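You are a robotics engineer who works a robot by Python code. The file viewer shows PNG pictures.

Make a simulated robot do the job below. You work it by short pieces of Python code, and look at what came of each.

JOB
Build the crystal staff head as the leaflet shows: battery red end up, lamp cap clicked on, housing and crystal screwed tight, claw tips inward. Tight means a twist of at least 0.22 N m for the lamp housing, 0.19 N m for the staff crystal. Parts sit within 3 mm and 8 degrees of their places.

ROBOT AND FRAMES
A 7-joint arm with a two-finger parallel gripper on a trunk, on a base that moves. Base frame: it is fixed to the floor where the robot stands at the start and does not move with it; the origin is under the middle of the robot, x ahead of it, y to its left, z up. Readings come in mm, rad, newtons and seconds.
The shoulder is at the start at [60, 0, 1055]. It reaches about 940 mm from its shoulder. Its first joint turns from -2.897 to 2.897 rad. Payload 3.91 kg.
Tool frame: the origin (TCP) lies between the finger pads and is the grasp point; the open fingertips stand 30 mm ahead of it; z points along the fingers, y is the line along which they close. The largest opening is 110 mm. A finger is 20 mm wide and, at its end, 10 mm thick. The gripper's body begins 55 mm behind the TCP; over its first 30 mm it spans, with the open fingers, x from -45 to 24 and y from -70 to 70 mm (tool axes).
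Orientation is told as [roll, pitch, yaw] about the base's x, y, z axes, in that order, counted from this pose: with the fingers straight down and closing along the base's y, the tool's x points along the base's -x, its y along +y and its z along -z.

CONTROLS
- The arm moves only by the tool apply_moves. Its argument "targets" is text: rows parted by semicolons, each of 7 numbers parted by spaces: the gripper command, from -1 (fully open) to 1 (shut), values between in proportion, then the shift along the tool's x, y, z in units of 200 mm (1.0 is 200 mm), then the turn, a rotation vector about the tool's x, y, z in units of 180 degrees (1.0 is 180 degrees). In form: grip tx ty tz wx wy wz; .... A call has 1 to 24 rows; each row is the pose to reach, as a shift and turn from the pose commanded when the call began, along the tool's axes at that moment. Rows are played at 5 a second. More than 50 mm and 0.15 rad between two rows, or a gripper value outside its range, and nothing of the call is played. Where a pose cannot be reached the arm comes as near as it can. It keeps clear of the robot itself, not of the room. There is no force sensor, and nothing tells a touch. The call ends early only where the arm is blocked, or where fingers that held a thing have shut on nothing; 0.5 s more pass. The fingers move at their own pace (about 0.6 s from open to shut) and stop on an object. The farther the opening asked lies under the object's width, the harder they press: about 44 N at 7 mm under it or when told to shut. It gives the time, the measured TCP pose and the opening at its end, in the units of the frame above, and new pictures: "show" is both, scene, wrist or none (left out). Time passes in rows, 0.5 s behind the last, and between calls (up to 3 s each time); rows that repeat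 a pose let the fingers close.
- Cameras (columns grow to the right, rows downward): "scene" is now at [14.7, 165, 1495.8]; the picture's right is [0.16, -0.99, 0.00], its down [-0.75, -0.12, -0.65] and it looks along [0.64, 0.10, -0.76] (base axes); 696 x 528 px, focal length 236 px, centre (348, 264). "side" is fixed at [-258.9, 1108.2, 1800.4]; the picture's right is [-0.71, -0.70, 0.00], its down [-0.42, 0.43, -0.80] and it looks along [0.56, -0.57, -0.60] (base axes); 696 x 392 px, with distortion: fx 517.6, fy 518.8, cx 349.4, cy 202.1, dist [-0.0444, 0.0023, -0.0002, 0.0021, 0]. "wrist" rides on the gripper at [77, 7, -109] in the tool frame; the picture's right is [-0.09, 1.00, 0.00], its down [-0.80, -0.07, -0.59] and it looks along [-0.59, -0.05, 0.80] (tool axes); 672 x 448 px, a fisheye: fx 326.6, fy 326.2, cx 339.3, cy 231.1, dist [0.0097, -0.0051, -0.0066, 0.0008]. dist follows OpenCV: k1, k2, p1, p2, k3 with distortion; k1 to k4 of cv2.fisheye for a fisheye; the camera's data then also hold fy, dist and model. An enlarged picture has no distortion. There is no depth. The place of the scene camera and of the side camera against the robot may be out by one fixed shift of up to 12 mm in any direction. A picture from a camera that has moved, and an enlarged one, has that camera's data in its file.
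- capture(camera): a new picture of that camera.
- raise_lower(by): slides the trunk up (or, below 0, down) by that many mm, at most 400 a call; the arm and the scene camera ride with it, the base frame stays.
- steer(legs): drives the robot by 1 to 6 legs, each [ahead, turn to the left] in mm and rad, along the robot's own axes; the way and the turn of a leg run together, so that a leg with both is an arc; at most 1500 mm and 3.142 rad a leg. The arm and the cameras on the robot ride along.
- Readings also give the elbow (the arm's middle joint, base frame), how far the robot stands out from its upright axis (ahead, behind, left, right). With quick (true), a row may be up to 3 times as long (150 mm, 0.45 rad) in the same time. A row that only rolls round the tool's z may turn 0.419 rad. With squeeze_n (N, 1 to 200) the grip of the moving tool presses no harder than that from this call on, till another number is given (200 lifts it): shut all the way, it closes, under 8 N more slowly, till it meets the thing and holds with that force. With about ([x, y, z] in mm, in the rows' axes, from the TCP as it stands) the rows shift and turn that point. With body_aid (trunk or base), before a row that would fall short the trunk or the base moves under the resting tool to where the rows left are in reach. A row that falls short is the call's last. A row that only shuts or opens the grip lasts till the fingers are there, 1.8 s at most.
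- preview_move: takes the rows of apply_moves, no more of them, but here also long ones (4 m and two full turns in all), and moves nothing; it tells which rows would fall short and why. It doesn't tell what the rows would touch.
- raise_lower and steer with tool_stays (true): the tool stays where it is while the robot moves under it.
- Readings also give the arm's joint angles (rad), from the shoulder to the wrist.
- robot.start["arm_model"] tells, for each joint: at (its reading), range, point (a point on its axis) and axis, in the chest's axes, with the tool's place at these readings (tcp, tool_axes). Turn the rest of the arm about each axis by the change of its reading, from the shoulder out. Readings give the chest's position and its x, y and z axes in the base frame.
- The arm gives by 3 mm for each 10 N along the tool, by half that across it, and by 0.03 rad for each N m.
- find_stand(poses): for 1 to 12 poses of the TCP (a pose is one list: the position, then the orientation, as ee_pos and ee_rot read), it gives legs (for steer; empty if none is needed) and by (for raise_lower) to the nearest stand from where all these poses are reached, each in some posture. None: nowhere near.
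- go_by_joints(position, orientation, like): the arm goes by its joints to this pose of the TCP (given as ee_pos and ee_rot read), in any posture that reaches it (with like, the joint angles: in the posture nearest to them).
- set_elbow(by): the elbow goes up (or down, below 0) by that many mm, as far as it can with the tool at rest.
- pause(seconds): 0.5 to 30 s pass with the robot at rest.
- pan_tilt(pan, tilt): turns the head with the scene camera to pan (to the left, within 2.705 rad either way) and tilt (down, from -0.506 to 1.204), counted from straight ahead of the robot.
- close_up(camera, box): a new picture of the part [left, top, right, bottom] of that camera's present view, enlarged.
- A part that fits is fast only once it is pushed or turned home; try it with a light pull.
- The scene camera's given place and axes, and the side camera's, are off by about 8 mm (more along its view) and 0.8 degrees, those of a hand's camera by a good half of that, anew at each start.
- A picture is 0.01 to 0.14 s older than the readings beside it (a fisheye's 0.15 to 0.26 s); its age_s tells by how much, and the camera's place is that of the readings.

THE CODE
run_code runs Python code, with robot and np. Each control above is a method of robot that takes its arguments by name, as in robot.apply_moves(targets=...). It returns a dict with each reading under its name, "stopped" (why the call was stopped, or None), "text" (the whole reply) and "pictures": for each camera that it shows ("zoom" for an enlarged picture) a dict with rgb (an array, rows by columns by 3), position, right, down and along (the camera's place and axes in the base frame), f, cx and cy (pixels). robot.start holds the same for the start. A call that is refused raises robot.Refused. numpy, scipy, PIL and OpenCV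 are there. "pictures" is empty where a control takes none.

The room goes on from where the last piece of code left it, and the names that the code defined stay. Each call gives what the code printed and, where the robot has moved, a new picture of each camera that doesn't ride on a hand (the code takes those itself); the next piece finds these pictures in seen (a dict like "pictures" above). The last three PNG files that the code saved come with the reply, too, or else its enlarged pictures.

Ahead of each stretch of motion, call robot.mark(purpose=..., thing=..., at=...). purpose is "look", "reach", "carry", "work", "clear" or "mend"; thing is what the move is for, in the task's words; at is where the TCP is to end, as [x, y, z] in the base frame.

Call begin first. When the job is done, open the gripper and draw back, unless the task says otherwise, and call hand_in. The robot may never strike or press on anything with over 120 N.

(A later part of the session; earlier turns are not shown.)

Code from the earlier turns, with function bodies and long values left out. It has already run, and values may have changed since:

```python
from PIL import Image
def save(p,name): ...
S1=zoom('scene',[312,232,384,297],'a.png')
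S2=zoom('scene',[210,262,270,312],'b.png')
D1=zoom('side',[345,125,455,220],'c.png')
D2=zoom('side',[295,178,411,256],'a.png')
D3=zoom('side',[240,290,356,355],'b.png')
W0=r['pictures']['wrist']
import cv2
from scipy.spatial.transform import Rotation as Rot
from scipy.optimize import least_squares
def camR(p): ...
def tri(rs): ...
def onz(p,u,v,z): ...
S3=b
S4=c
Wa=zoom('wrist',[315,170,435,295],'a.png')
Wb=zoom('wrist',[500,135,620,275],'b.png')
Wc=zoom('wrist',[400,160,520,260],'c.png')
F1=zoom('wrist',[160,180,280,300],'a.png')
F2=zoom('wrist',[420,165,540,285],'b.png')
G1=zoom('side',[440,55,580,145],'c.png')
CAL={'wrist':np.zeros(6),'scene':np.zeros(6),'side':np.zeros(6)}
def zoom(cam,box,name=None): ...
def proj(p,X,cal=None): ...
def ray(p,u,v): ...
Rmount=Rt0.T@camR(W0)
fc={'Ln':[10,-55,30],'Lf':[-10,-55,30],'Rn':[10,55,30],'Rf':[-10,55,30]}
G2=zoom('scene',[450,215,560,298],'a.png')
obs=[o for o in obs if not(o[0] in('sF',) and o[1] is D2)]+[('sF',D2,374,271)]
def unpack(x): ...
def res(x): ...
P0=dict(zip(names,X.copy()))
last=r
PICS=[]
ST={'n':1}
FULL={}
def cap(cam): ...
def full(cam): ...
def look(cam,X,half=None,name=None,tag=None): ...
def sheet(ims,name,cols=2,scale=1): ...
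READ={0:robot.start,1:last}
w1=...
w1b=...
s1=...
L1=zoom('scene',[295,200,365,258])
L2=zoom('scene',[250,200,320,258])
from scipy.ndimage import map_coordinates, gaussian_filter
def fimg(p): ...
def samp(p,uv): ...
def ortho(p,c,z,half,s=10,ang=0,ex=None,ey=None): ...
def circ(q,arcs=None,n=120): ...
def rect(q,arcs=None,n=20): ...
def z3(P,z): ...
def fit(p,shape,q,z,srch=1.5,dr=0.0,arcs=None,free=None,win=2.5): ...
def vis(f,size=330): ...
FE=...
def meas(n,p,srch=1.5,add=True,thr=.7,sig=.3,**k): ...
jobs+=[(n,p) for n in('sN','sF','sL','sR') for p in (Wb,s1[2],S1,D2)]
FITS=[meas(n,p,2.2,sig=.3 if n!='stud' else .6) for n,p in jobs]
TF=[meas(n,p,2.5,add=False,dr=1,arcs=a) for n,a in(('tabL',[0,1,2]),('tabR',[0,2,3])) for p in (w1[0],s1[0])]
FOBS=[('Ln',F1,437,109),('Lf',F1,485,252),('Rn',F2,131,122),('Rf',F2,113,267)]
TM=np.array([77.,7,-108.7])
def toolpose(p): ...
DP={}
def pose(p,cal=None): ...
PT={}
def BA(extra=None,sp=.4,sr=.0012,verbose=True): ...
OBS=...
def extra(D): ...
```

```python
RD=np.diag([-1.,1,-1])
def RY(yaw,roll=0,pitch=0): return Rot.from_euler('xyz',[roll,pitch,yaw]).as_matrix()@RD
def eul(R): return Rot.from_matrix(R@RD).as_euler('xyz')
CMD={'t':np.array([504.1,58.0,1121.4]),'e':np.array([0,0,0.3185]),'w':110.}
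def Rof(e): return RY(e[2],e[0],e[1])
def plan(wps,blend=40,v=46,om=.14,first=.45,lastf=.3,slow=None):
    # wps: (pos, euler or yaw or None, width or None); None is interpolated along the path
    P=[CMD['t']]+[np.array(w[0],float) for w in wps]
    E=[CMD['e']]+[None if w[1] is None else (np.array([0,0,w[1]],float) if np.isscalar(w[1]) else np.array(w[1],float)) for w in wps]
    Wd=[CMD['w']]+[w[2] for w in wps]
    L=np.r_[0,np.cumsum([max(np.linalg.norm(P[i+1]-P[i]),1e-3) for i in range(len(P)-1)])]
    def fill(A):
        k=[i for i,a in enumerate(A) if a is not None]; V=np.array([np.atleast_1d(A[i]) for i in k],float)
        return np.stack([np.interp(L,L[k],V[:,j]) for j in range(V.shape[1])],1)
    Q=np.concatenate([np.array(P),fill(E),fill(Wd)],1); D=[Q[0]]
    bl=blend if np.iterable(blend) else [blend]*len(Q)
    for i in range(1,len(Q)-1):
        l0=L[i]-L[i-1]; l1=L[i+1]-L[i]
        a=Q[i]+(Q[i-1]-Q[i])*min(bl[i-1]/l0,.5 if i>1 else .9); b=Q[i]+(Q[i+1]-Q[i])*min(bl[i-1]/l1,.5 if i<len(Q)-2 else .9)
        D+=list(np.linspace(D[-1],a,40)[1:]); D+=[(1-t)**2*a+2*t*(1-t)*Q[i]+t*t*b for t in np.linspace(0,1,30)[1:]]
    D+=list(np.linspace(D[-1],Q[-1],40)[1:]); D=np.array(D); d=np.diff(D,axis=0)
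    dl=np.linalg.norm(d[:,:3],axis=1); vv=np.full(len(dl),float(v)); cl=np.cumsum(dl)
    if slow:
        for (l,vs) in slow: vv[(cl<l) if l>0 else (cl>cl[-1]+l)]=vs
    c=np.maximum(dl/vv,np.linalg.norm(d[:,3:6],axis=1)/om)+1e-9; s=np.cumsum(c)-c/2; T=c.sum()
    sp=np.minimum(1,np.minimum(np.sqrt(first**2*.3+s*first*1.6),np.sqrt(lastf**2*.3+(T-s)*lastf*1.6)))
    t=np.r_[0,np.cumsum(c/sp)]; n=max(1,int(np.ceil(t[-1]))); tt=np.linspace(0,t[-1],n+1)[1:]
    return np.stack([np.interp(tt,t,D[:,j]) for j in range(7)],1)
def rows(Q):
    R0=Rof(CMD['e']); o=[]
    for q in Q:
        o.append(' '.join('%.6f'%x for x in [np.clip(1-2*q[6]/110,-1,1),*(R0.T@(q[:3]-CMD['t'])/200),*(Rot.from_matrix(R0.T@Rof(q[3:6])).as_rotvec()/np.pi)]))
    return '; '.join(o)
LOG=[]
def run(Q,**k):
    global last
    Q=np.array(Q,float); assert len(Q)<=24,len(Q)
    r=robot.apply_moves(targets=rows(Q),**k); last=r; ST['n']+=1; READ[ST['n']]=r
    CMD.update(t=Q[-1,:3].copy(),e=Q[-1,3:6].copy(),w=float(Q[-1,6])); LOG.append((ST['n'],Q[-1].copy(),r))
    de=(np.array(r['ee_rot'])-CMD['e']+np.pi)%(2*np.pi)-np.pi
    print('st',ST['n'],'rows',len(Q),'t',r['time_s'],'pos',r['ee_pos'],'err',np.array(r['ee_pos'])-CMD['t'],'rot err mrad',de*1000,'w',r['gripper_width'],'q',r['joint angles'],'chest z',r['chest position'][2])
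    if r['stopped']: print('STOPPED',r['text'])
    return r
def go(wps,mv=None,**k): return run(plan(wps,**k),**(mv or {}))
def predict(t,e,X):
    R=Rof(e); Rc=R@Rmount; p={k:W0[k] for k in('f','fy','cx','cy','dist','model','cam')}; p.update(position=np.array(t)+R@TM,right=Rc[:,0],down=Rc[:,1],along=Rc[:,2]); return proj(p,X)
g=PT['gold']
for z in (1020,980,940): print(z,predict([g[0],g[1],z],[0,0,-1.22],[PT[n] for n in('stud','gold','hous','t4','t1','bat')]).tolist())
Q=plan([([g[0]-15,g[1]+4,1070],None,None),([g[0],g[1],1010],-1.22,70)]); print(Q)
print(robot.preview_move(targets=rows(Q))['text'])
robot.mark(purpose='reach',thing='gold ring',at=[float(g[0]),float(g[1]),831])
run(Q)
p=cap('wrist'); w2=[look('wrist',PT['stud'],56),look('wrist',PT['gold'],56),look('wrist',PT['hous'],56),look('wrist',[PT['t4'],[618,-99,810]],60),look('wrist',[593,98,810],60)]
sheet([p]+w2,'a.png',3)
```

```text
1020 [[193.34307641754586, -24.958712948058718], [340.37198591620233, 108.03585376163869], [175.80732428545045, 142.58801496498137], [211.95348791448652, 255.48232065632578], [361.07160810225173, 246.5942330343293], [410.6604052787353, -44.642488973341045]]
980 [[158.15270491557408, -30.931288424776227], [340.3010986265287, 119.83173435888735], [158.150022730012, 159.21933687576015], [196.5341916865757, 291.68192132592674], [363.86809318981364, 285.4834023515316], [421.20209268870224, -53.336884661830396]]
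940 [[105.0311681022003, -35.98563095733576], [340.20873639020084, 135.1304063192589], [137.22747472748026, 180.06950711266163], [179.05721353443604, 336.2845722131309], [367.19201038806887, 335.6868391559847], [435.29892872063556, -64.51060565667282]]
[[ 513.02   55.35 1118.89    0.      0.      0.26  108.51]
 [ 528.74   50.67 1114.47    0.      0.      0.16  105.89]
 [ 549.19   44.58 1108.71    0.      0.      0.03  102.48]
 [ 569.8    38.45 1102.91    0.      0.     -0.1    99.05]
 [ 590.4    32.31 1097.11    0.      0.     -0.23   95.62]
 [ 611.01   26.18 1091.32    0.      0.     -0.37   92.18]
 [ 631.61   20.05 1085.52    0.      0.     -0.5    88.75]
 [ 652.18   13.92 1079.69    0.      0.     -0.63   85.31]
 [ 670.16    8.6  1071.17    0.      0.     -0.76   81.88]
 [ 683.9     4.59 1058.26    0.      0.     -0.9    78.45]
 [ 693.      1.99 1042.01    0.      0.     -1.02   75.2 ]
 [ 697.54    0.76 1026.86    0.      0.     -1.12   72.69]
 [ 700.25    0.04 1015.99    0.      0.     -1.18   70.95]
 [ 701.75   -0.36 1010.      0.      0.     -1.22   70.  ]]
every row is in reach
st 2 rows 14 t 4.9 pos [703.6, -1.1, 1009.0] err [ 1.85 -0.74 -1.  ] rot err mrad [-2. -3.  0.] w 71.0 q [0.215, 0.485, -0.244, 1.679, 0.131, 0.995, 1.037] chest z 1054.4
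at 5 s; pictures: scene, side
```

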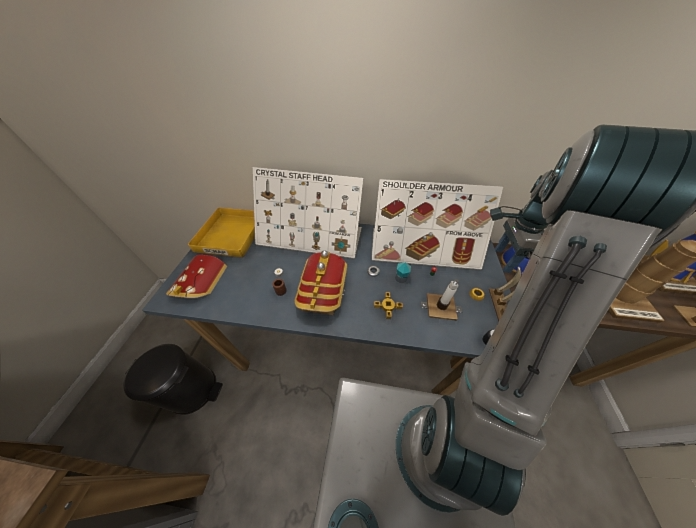

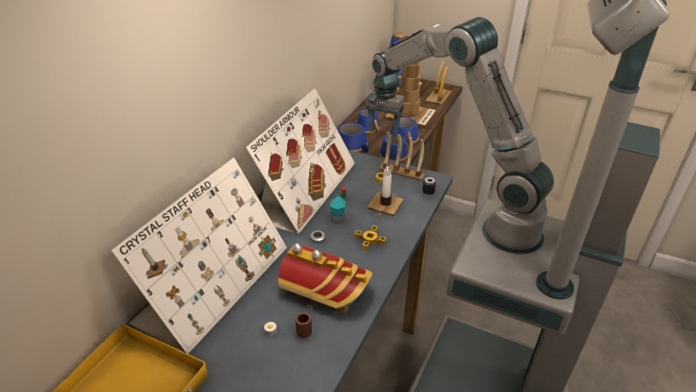

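View /workdir/runs/start0/a.png

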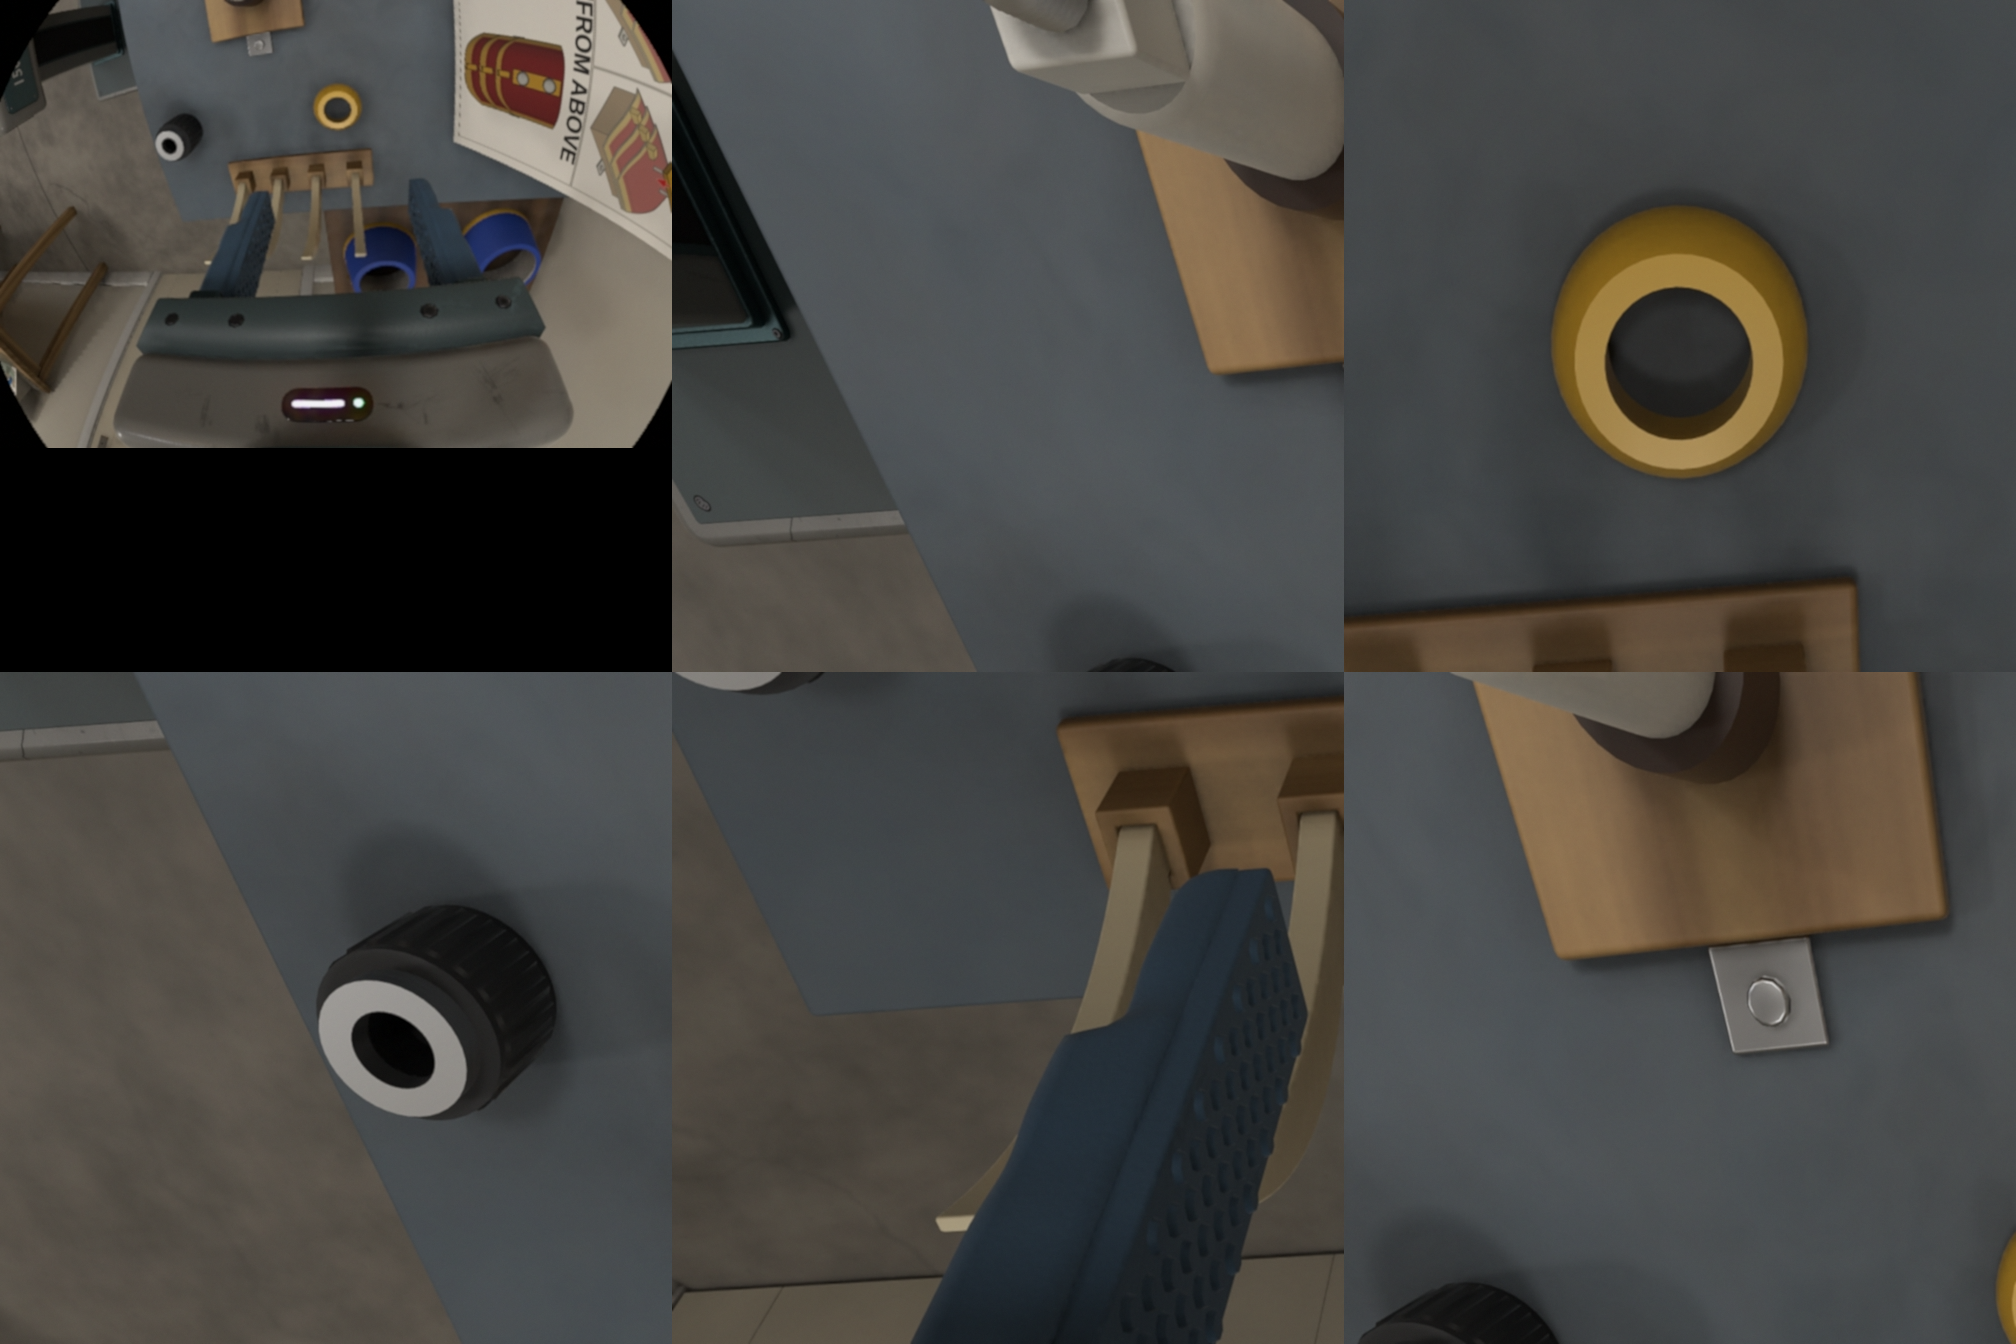

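```python
def tcp_now():
    p=full('wrist'); R,t=pose(p); Rc=Rmount@Rot.from_rotvec(CAL['wrist'][:3]).as_matrix(); Rt=R@Rc.T
    return Rt,t-Rt@(TM+Rmount@CAL['wrist'][3:])
def T2W(x): R,t=tcp_now(); return t+np.array(x,float)@R.T
def W2T(X): R,t=tcp_now(); return (np.array(X,float)-t)@R
print(toolpose(full('wrist'))[1],eul(toolpose(full('wrist'))[0])*1000)
w2b=[look('wrist',[PT['t1'],PT['t2'],[715,-68,820]],60),look('wrist',T2W([0,-35,25]),40),look('wrist',T2W([0,35,25]),40),zoom('wrist',[425,60,535,170])]
w2b[3]['st']=2
sheet(w2b,'a.png')
s2=look('scene',[[591,99,949],[591,99,800],[508,258,810]],50)
d2=[look('side',[PT['t1'],PT['t4'],[618,-99,800],PT['gold']],34),look('side',[[591,99,949],[591,99,800]],33)]
sheet([s2]+d2,'b.png')
F=[meas('gold',w2[1],4),meas('hous',w2[2],4)]+[meas(n,s2,2) for n in('gold','bat','cross','sN','sF','sL','sR')]
```

```text
[ 704.57   -0.31 1008.89] [   -1.45    -1.05 -1221.46]
gold wrist 2 [701.67  -0.54  13.42] 1.0 0.03 
hous wrist 2 [544.58 -60.65  15.99] 1.0 0.03 
gold scene 2 [700.92   0.1   13.35] 1.0 0.04 
bat scene 2 [718.82 162.33   3.09] 1.0 0.05 
cross scene 2 [509.81 258.66  21.09] 1.0 0.06 
sN scene 2 [476.05 243.46   0.43  18.86  14.85] 1.0 0.08 
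sF scene 2 [543.43 273.92   0.43  18.91  14.91] 1.0 0.07 
sL scene 2 [494.6  292.34   0.42  14.9   18.76] 1.0 0.07 
sR scene 2 [524.91 225.02   0.43  14.89  18.75] 1.0 0.07
at 5 s; pictures: a.png, b.png
```

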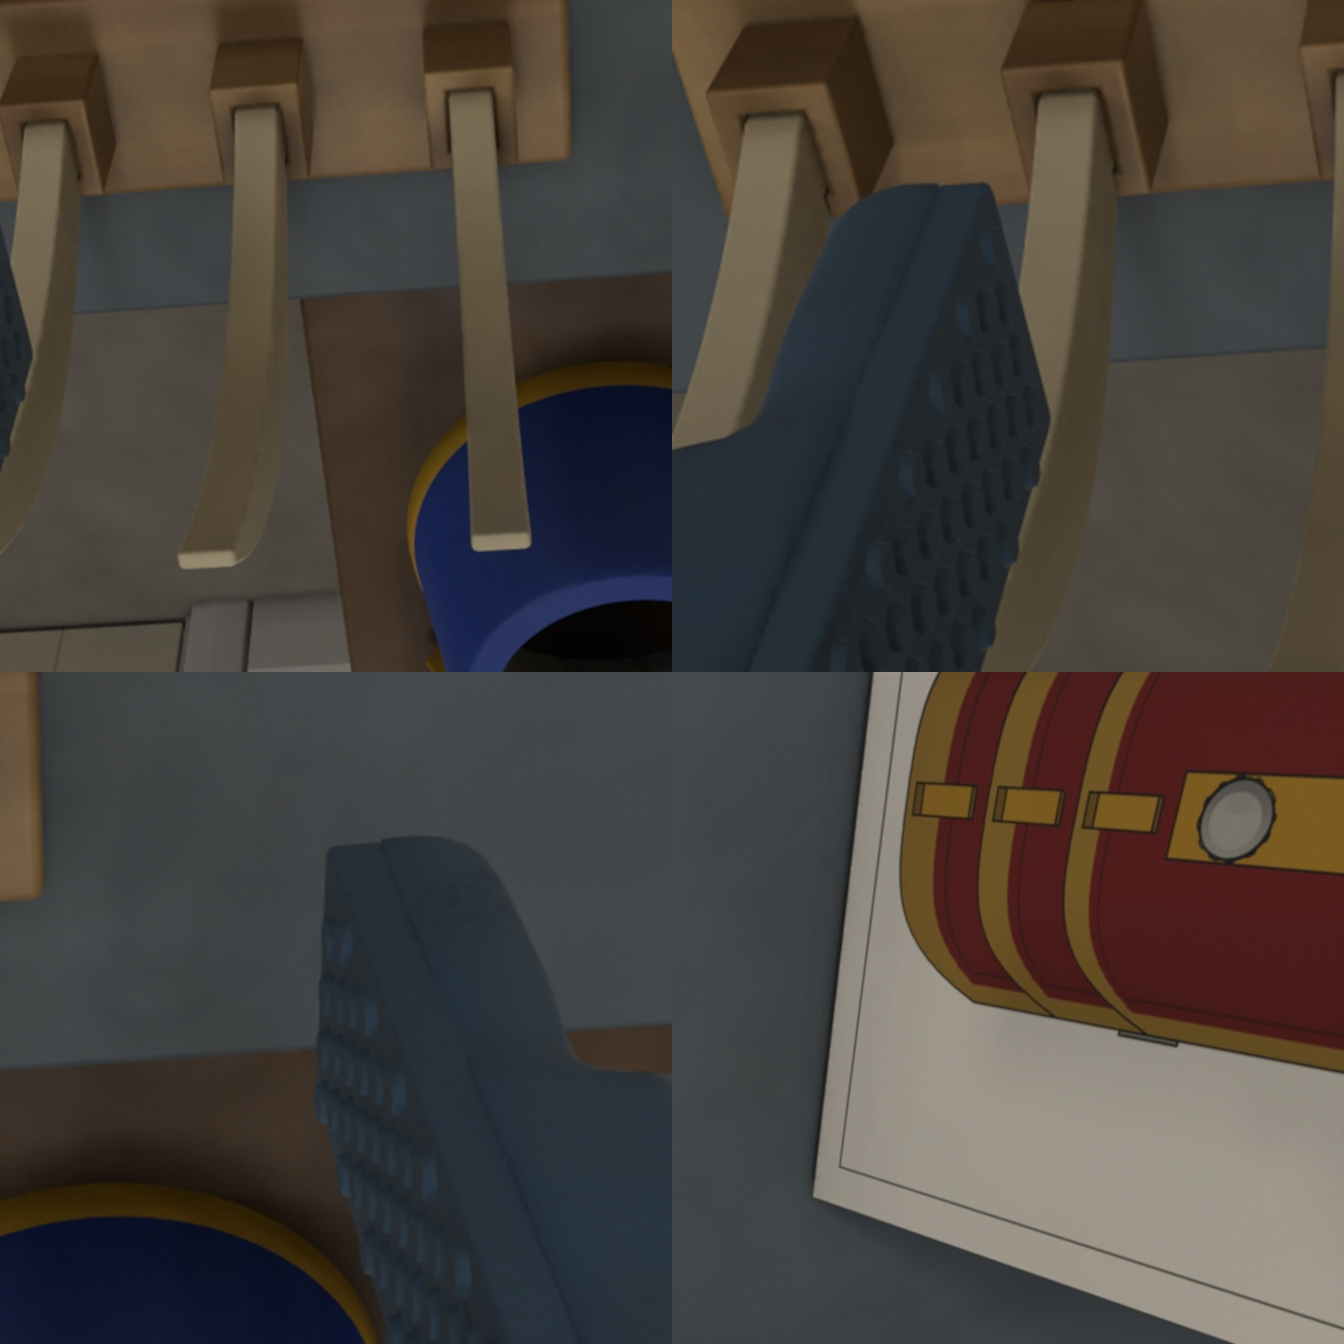

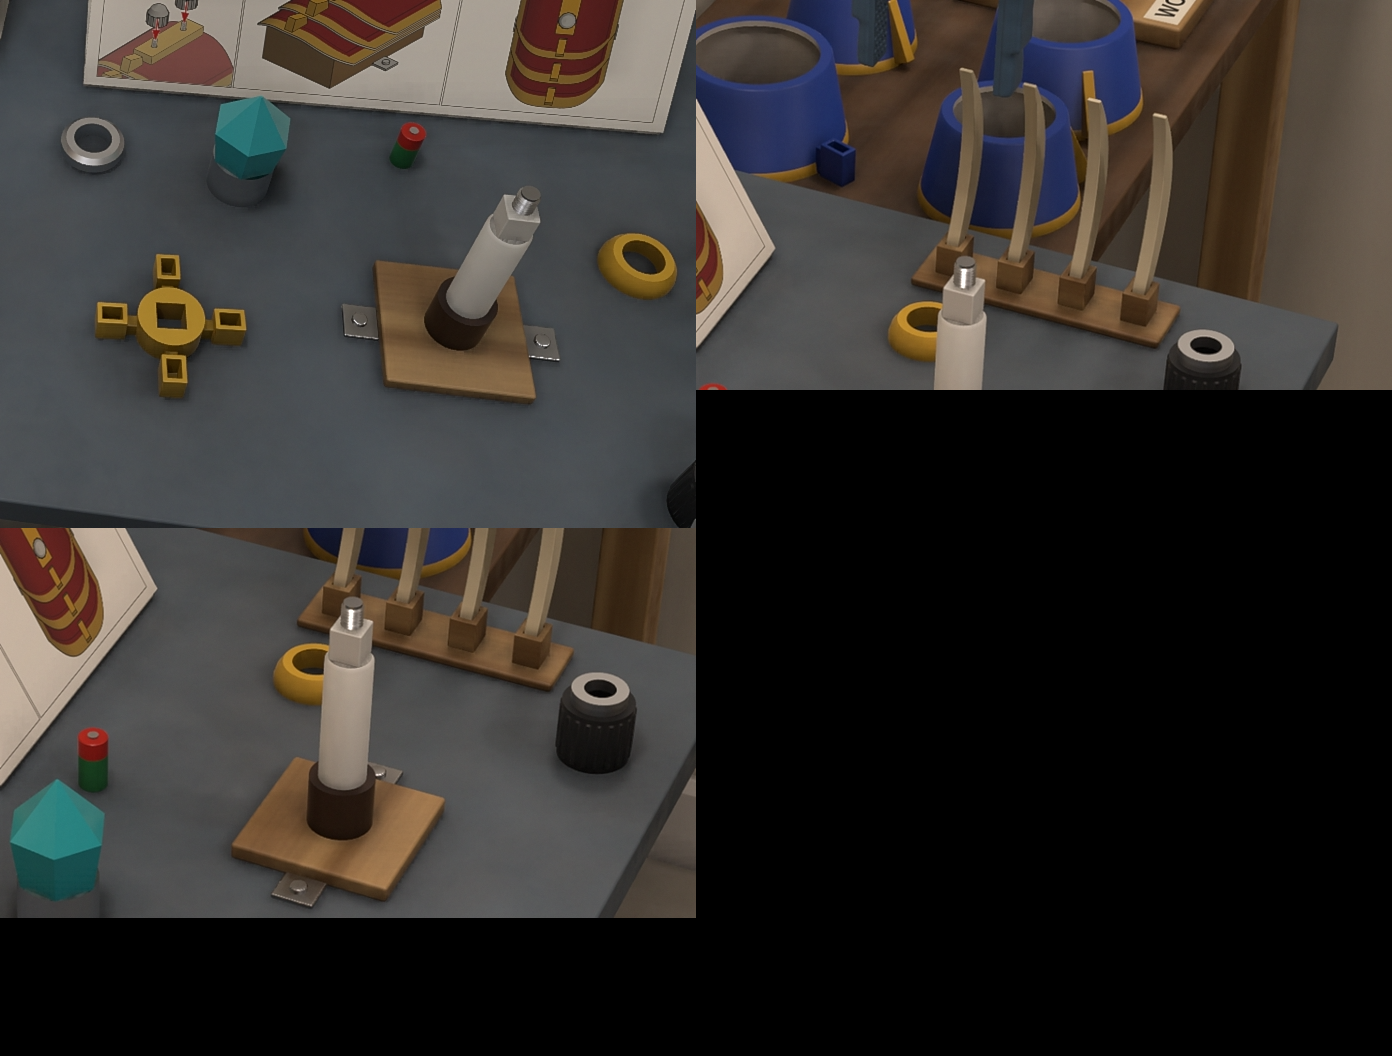

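```python
OBS+=[('t1',w2b[0],501.5,541.5,1),('t2',w2b[0],207.5,559.5,1),('t1',d2[0],271.5,69.5,.7),('t2',d2[0],335,85.3,.7),('t3',d2[0],399,100.5,.7),('t4',d2[0],464,116,.7),
('lfr',w2b[3],168,494.5,.7),('lfr',s2,654,121.5,.7),('lfr',d2[0],67.5,246,.7),('lfr',s1[0],533.5,101.5,.7)]
OBS[:]=[o for o in OBS if o[0]!='tc' and not(o[0]=='t3' and o[1] is s1[1])]
for p,c in ((w2[4],[(366,277),(465,266),(484,372),(391,380)]),(w1[0],[(134,258),(52,267),(66,351),(146,343),(502,216),(586,207),(587,295),(504,303)])):
    print([onz(p,*x,799.5).round(1).tolist() for x in c])
print('table corner',tri([ray(w2[3],141,344),ray(d2[0],640,321),ray(S4,547,516)]))
FOBS=[(n,p,u,v,110.2) for n,p,u,v in FOBS]
FOBS+=[('Ln',w2b[1],318,183,71.0),('Lf',w2b[1],379,417,71.0),('Rn',w2b[2],327,175,71.0),('Rf',w2b[2],316,412,71.0)]
Rc=Rmount@Rot.from_rotvec(CAL['wrist'][:3]).as_matrix(); tc=TM+Rmount@CAL['wrist'][3:]
for n,p,u,v,w in FOBS:
    d=Rc@np.array([(u-p['cx'])/p['f'],(v-p['cy'])/p['f'],1]); print(n,w,tc+d*(29.8-tc[2])/d[2])
# side-on orthophotos of the shaft, with a height scale
def sideview(p,c,z0,z1,hw=30,s=6,az=None,step=5):
    R,t=pose(p); d=np.array([c[0]-t[0],c[1]-t[1],0.]); d/=np.linalg.norm(d); ex=np.array([d[1],-d[0],0]) if az is None else np.array([np.cos(az),np.sin(az),0])
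    gx=np.arange(-hw*s,hw*s+1)/s; gz=z1-np.arange(0,(z1-z0)*s+1)/s
    X=np.array([c[0],c[1],0])+gx[None,:,None]*ex+gz[:,None,None]*np.array([0,0,1.]); uv=proj(p,X).astype(np.float32)
    im=cv2.remap(p['rgb'],uv[...,0],uv[...,1],cv2.INTER_CUBIC); im=(255*(im/255.)**.7).astype(np.uint8)
    for z in range(int(np.ceil(z0/step)*step),int(z1)+1,step):
        y=int(round((z1-z)*s)); cv2.line(im,(0,y),(12,y),(255,255,0),1); cv2.line(im,(hw*s-3,y),(hw*s+3,y),(255,0,0),1)
        if z%10==0: cv2.putText(im,str(z),(14,y+4),0,.4,(255,255,0),1)
    for x in range(-hw//5*5,hw+1,5): cv2.line(im,((hw+x)*s,0),((hw+x)*s,10 if x%10 else 18),(255,255,0),1)
    return im
def overlay(p,circs,up=1,g=.7):
    im=(255*(p['rgb']/255.)**g).astype(np.uint8)
    if up!=1: im=cv2.resize(im,None,fx=up,fy=up,interpolation=cv2.INTER_CUBIC)
    for c in circs:
        X=z3(circ([c[0],c[1],c[3]],n=48)[0],c[2]) if len(c)==4 and np.isscalar(c[0]) else (z3(rect([c[0],c[1],c[3],c[4],c[5]],n=7)[0],c[2]) if len(c)==6 and np.isscalar(c[0]) else np.array(c))
        for u in proj(p,X): cv2.circle(im,tuple(int(round(((v+.5)*up-.5)*8)) for v in u),8,(255,0,255),-1,cv2.LINE_AA,3)
    return im
def fitz(p,c,z,r,arcs=None,dz=3,dr=1):
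    # circle on a known vertical axis: best height and radius
    best=(-1,)
    for it,(a,b) in enumerate(((dz,dr),(dz/8,dr/5))):
        z0,r0=(z,r) if it==0 else best[1:]
        for zz in z0+np.linspace(-a,a,25):
            for rr in (r0+np.linspace(-b,b,11) if dr else [r]):
                P,N=circ([c[0],c[1],rr],arcs); uv=proj(p,z3(P,zz)); T=np.stack([-N[:,1],N[:,0]],1); tg=proj(p,z3(P+.01*T,zz))-uv; n=np.stack([-tg[:,1],tg[:,0]],1); n/=np.linalg.norm(n,axis=1)[:,None]
                S=np.sqrt(np.linalg.norm(samp(p,uv+n)-samp(p,uv-n),axis=-1)).mean()
                if S>best[0]: best=(S,zz,rr)
    return np.round(best[1:],2)
def near(p,c,h=80,far=False):
    t=pose(p)[1]; a=np.degrees(np.arctan2(t[1]-c[1],t[0]-c[0]))+(180 if far else 0); return [(a-h,a+h)]
BA(extra,sp=.5)
print('cross bottom',[fitz(p,PT['cross'],798,21,near(p,PT['cross']),dr=0) for p in (S1,D2,s1[2],w1[3])])
print('cap bottom',[fitz(p,PT['cap'],798,14.55,near(p,PT['cap']),dr=0) for p in (S2,D3,s1[3])])
print('bat bottom',[fitz(p,PT['bat'],798,8,near(p,PT['bat'])) for p in (S1,D2,s1[2],w1b[1])])
print('bat top',[fitz(p,PT['bat'],831,8,near(p,PT['bat'],far=True)) for p in (S1,D2,s1[2],w1b[1])])
print('gold bore bottom',[fitz(p,PT['gold'],798,13.35,near(p,PT['gold'],50,far=True),dr=0) for p in (w2[1],w1[1],s1[0],S3)])
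sheet([sideview(d2[1],PT['stud'],790,965),sideview(S3,PT['stud'],790,965),sideview(d2[1],PT['hous'],780,870),sideview(D2,PT['ctip'],780,900)],'a.png',4)
```

```text
[[598.8, 51.2, 799.5], [620.7, 59.2, 799.5], [627.4, 39.4, 799.5], [605.9, 32.0, 799.5]]
[[599.1, 51.9, 799.5], [606.1, 32.4, 799.5], [627.7, 39.7, 799.5], [620.8, 59.4, 799.5], [567.8, 137.9, 799.5], [560.9, 157.2, 799.5], [582.5, 165.2, 799.5], [589.3, 145.5, 799.5]]
table corner (array([ 540.1 , -190.5 ,  797.73]), [0.2, 1.2, 1.3])
Ln 110.2 [  9.44 -55.01  29.8 ]
Lf 110.2 [ -9.46 -55.05  29.8 ]
Rn 110.2 [ 9.47 55.01 29.8 ]
Rf 110.2 [-9.4  55.05 29.8 ]
Ln 71.0 [  9.57 -35.73  29.8 ]
Lf 71.0 [ -9.15 -35.66  29.8 ]
Rn 71.0 [ 9.76 35.68 29.8 ]
Rf 71.0 [-8.24 35.65 29.8 ]
Traceback (most recent call last):
  File "code16", line 44, in <module>
    BA(extra,sp=.5)
    ~~^^^^^^^^^^^^^
  File "code13", line 56, in BA
    s=least_squares(res,x0,x_scale='jac',loss='soft_l1',f_scale=2,max_nfev=25)
  File "code13", line 48, in res
    for n,p,u,v in FOBS:
        ^^^^^^^
ValueError: too many values to unpack (expected 4)
at 5 s; pictures: none, as the robot has not moved
```

```python
FOBS=FOBS[:7]
def BA(extra=None,sp=.45,sr=.001,verbose=True,nfev=15):
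    cnt={}
    for o in OBS: cnt.setdefault(o[0],set()).add((o[1]['cam'],o[1]['st'] if o[1]['cam']=='wrist' else (min(o[1]['st'],1) if o[1]['cam']=='scene' else 0)))
    nm=sorted(n for n in cnt if len(cnt[n])>1); ob=[o for o in OBS if o[0] in nm]
    sts=sorted(set((o[1]['cam'],o[1]['st']) for o in ob if o[1]['cam']!='side'))
    X0=np.array([PT[n] if n in PT else tri([ray(o[1],o[2],o[3]) for o in ob if o[0]==n])[0] for n in nm])
    grp={}
    for o in ob: grp.setdefault(id(o[1]),[]).append(o)
    grp=[(g[0][1],[nm.index(o[0]) for o in g],np.array([o[2:4] for o in g],float),np.array([o[4] for o in g])[:,None],g) for g in grp.values()]
    o0=21+6*len(sts); co={'wrist':0,'scene':6,'side':12}; blocks=[]
    for p,ix,uv,sg,g in grp:
        key=(p['cam'],p['st']); hs=p['cam']!='side'
        idx=list(range(co[p['cam']],co[p['cam']]+6))+(list(range(21+6*sts.index(key),27+6*sts.index(key))) if hs else [])+[o0+3*i+j for i in ix for j in range(3)]
        def fn(x,p=p,uv=uv,sg=sg,key=key,hs=hs):
            return ((proj(p,x[12 if hs else 6:].reshape(-1,3),{p['cam']:x[:6],'dp':{key:x[6:12]} if hs else {}})-uv)/sg).ravel()
        blocks.append((idx,fn,g))
    def ff(x):
        Rc=Rmount@Rot.from_rotvec(x[:3]).as_matrix(); tc=TM+Rmount@x[3:6]; r=[]
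        for n,p,u,v,w in FOBS:
            Y=Rc.T@(np.sign(fc[n])*(x[18:21]+[0,w/2,0])-tc); r.append((np.array([p['cx'],p['cy']])+p['f']*Y[:2]/Y[2]-[u,v])/(p['f']/600))
        return np.concatenate(r+[x[:6]/([.008]*3+[6]*3),x[6:12]/([.014]*3+[12]*3),x[12:18]/([.014]*3+[12]*3),(x[18:21]-[9.6,0,29.8])/[.5,.2,.3]])
    blocks.append((list(range(21)),ff,None))
    for i,k in enumerate(sts):
        m=np.zeros(6); f=1
        if k[0]=='wrist':
            m=rdiff(next(o[1] for o in ob if (o[1]['cam'],o[1]['st'])==k))/2; f=.71
        blocks.append((list(range(21+6*i,27+6*i)),lambda x,m=m,f=f:(x-m)/(f*np.array([sr]*3+[sp]*3)),None))
    if extra: blocks.append((list(range(o0,o0+3*len(nm))),lambda x:np.array(extra(dict(zip(nm,x.reshape(-1,3))))),None))
    x=np.r_[CAL['wrist'],CAL['scene'],CAL['side'],9.5,0,29.8,np.concatenate([DP.get(s,np.zeros(6)) for s in sts]),X0.ravel()]
    for it in range(6):
        H=np.zeros((len(x),len(x))); b=np.zeros(len(x)); cost=0;nr=0
        for idx,fn,g in blocks:
            xi=x[idx]; r=fn(xi); J=np.stack([(fn(xi+1e-5*e)-r)/1e-5 for e in np.eye(len(idx))],1); w=1/np.sqrt(1+(r/2)**2) if (g and it>1) else np.ones(len(r))
            np.add.at(H,np.ix_(idx,idx),J.T@(J*w[:,None])); np.add.at(b,idx,J.T@(w*r)); cost+=(w*r*r).sum(); nr+=len(r)
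        x=x-np.linalg.solve(H,b)
    sd=np.sqrt(np.diag(np.linalg.inv(H))); X=x[o0:].reshape(-1,3)
    for k,i in co.items(): CAL[k]=x[i:i+6].copy()
    for i,k in enumerate(sts): DP[k]=x[21+6*i:27+6*i].copy()
    PT.update(dict(zip(nm,X.copy())))
    for n in nm:
        if n in FE: sh,q,z=FE[n]; q=list(q); q[:2]=PT[n][:2]; FE[n]=(sh,q,PT[n][2])
    print('wrist',np.degrees(x[:3]),'cam in tool',TM+Rmount@CAL['wrist'][3:],'sd',sd[3:6],'fg',x[18:21],'cost',round(cost,1),nr-len(x))
    if verbose:
        for k in sts[-6:] if verbose is not True else sts: print(k,DP[k][:3]*1000,DP[k][3:])
        for n,xx,e in zip(nm,X,sd[o0:].reshape(-1,3)):
            if verbose is True or n in verbose: print(n,xx,e)
    for idx,fn,g in blocks:
        if g:
            for o,r in zip(g,fn(x[idx]).reshape(-1,2)):
                if np.abs(r).max()>3: print('outlier',o[0],o[1]['cam'],o[1]['st'],r*o[4])
def rdiff(p):
    R,t=toolpose(p); r=READ[p['st']]
    return np.r_[Rot.from_matrix(Rof(r['ee_rot'])@R.T).as_rotvec(),np.array(r['ee_pos'])-t]
FE['tabR']=(rect,[613.4,45.8,.342,23,20.6],799.5); FE['tabL']=(rect,[575.1,151.4,.342,23,20.6],799.5)
F=[meas('tabR',p,1,arcs=[0,2,3],free=[0,1,2,3],sig=.5) for p in (w2[4],w1[0],Wa,Wc,s1[0],s2,S3)]+[meas('tabL',p,1,arcs=[0,1,2],free=[0,1,2,3],sig=.5) for p in (w1[0],s1[0],s2,S3,D2)]
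sheet([vis(f,220) for f in F],'b.png',6)
BA(extra)
print('cross bottom',[fitz(p,PT['cross'],798,21,near(p,PT['cross']),dr=0) for p in (S1,D2,s1[2],w1[3])])
print('cap bottom',[fitz(p,PT['cap'],798,14.55,near(p,PT['cap']),dr=0) for p in (S2,D3,s1[3])])
print('bat bottom',[fitz(p,PT['bat'],798,8,near(p,PT['bat'])) for p in (S1,D2,s1[2],w1b[1])])
print('bat top',[fitz(p,PT['bat'],831,8,near(p,PT['bat'],far=True)) for p in (S1,D2,s1[2],w1b[1])])
print('gold bore bottom',[fitz(p,PT['gold'],798,13.35,near(p,PT['gold'],50,far=True),dr=0) for p in (w2[1],w1[1],s1[0],S3)])
sheet([sideview(d2[1],PT['stud'],790,965),sideview(S3,PT['stud'],790,965),sideview(d2[1],PT['hous'],780,870),sideview(D2,PT['ctip'],780,900)],'a.png',4)
```

```text
tabR wrist 2 [612.74  45.26   0.34  23.2   20.6 ] 0.98 0.06 
tabR wrist 1 [613.41  45.53   0.35  23.41  20.6 ] 1.0 0.06 
tabR wrist 0 [613.95  45.78   0.35  23.9   20.6 ] 1.0 0.08 BAD
tabR wrist 0 [613.87  45.82   0.35  23.88  20.6 ] 1.0 0.06 BAD
tabR scene 1 [613.87  45.16   0.35  23.45  20.6 ] 1.0 0.1 
tabR scene 2 [613.03  45.71   0.35  23.57  20.6 ] 1.0 0.1 
tabR scene 0 [613.98  45.41   0.35  23.55  20.6 ] 1.0 0.1 
tabL wrist 1 [575.06 151.44   0.35  23.1   20.6 ] 1.0 0.05 
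tabL scene 1 [575.52 150.97   0.34  23.79  20.6 ] 1.0 0.09 BAD
tabL scene 2 [574.76 151.43   0.35  23.74  20.6 ] 1.0 0.09 BAD
tabL scene 0 [575.7  151.09   0.34  23.74  20.6 ] 1.0 0.1 BAD
tabL side 0 [575.72 149.81   0.35  23.08  20.6 ] 1.0 0.08 
wrist [-0.26 -0.33 -0.  ] cam in tool [  87.44    8.41 -113.62] sd [0.24 0.29 0.66] fg [ 9.47  0.12 29.82] cost 88.7 154
('scene', 0) [0.12 0.42 0.13] [-0.45  0.5   0.23]
('scene', 1) [-0.01 -0.27  0.02] [ 0.27 -0.22 -0.15]
('scene', 2) [ 0.02 -0.17 -0.13] [ 0.3  -0.11 -0.08]
('wrist', 0) [ 0.05 -0.19 -1.25] [-0.04 -0.29  0.16]
('wrist', 1) [-0.2  -1.48 -0.17] [-0.55  0.37 -0.21]
('wrist', 2) [-0.79 -0.13  1.13] [-0.62 -0.23  0.2 ]
bat [719.29 161.82 832.04] [0.56 0.46 0.85]
cap [451.83 672.7  813.57] [1.03 1.19 1.13]
cross [509.83 258.33 818.32] [0.53 0.55 0.81]
ctip [645.62 259.08 890.69] [0.74 0.58 0.92]
gold [700.92  -0.6  811.93] [0.38 0.37 0.8 ]
hous [543.6  -61.12 842.18] [0.31 0.29 0.7 ]
leafc [676.84 390.89 803.31] [0.89 0.8  1.06]
lfr [829.06   9.86 809.24] [0.71 0.53 1.14]
sF [543.49 273.55 817.93] [0.56 0.56 0.81]
sL [494.59 292.07 817.95] [0.57 0.6  0.8 ]
sN [476.07 243.13 817.97] [0.52 0.54 0.8 ]
sR [524.98 224.61 817.95] [0.5 0.5 0.8]
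silver [624.57 361.87 812.03] [0.69 0.68 0.89]
sleeve [392.03 616.81 848.6 ] [0.96 1.12 1.07]
stud [593.01  98.27 949.21] [0.48 0.32 0.81]
t1 [736.26 -62.98 942.86] [0.4  0.49 0.74]
t2 [698.92 -76.74 942.63] [0.36 0.49 0.73]
t3 [660.52 -90.34 942.81] [0.5  0.42 0.76]
t4 [ 623.08 -103.57  942.94] [0.46 0.4  0.76]
tabL [573.87 151.07 800.33] [0.47 0.44 0.86]
tabR [611.94  45.37 800.53] [0.38 0.35 0.75]
outlier t4 scene 1 [0.92 3.53]
cross bottom [array([798.5,  21. ]), array([797.47,  21.  ]), array([799.81,  21.  ]), array([798.25,  21.  ])]
cap bottom [array([798.81,  14.55]), array([798.47,  14.55]), array([798.97,  14.55])]
bat bottom [array([798.31,   7.92]), array([797.97,   7.8 ]), array([798.16,   7.76]), array([797.47,   7.88])]
bat top [array([830.75,   8.2 ]), array([831.  ,   8.04]), array([830.88,   8.16]), array([830.41,   8.32])]
gold bore bottom [array([799.28,  13.35]), array([798.94,  13.35]), array([798.81,  13.35]), array([798.59,  13.35])]
at 5 s; pictures: b.png, a.png
```

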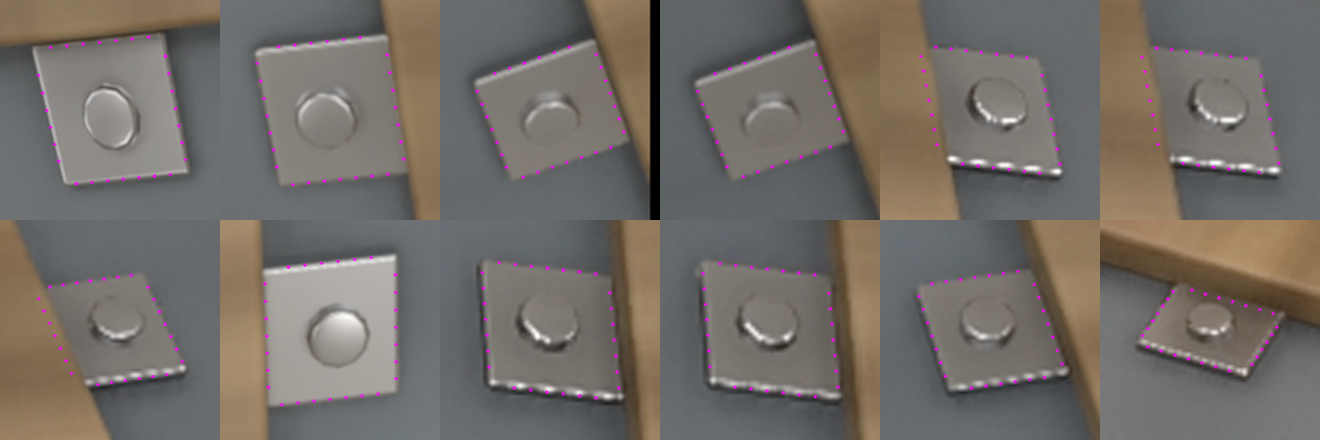

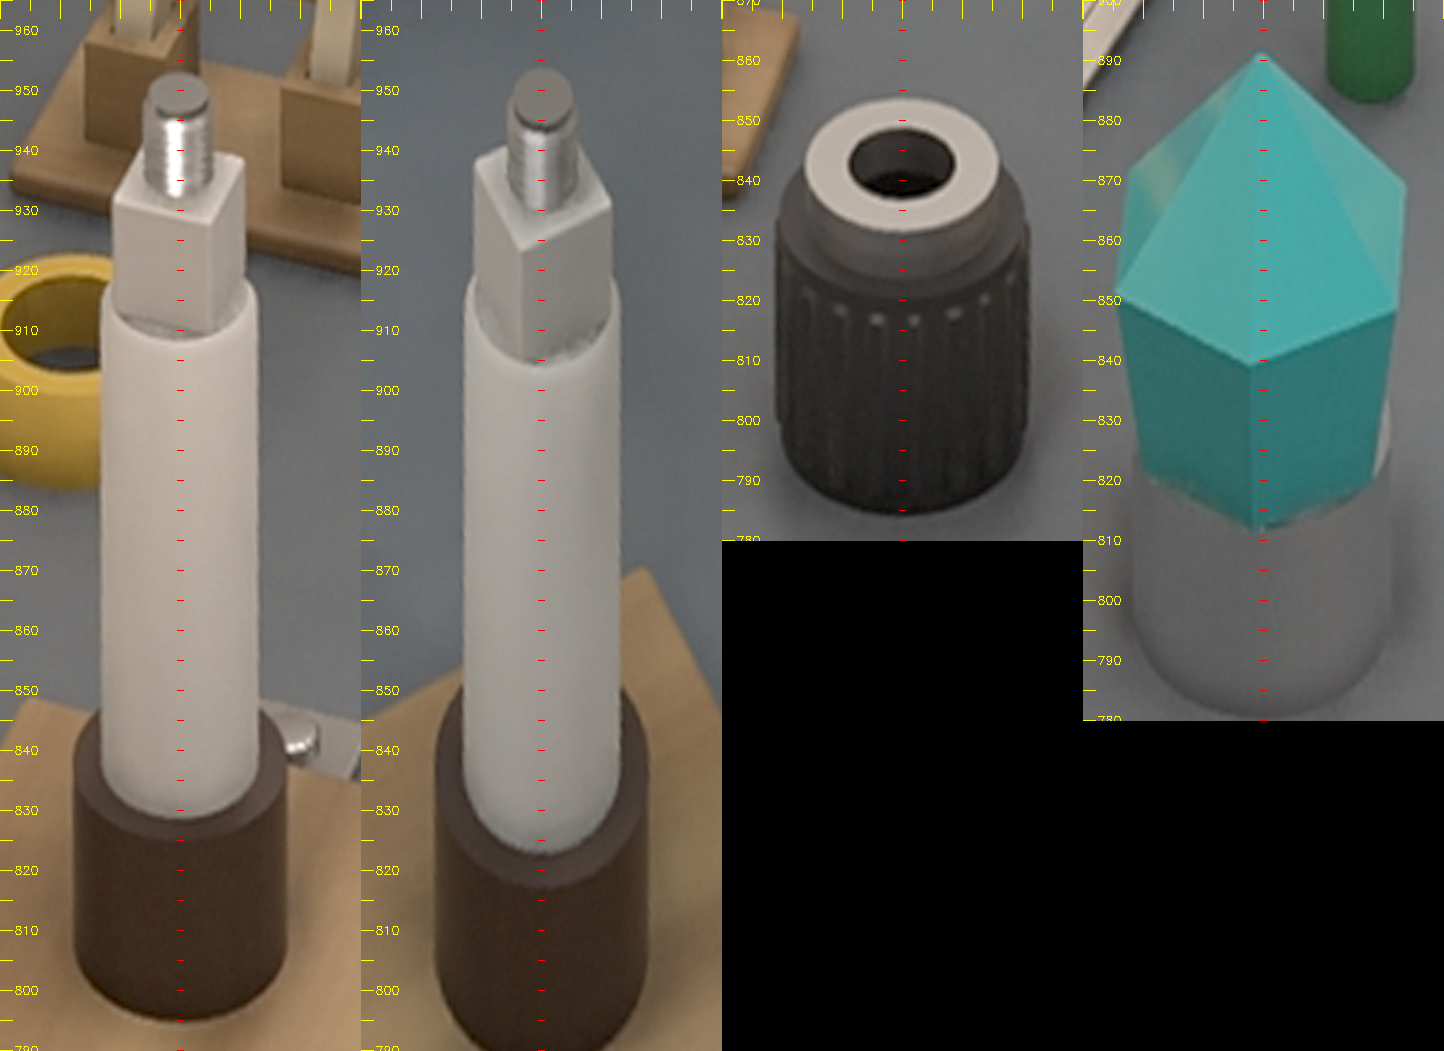

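```python
ZT=798.3
L3=zoom('scene',[275,168,375,225]); 
def crop(p,x0,y0,x1,y1,s): return cv2.resize(p['rgb'][y0:y1,x0:x1],None,fx=s,fy=s,interpolation=cv2.INTER_CUBIC)
save(L3,'a.png')
sheet([sideview(d2[1],PT['gold'],775,835,30,10),sideview(D2,PT['silver'],775,835,30,10),sideview(S3,PT['gold'],770,835,30,10),sideview(S1,PT['silver'],770,835,30,10)],'b.png',2)
sheet([crop(L3,130,130,290,290,4),crop(L3,440,150,600,310,4)],'c.png')
print([fitz(p,PT['gold'],802,23,near(p,PT['gold'],85),dz=5,dr=2) for p in (w2[1],w1[1],S3,s2)])
```

```text
[array([797.57,  23.88]), array([798.04,  23.96]), array([797.57,  23.72]), array([798.09,  23.96])]
at 5 s; pictures: a.png, b.png, c.png
```

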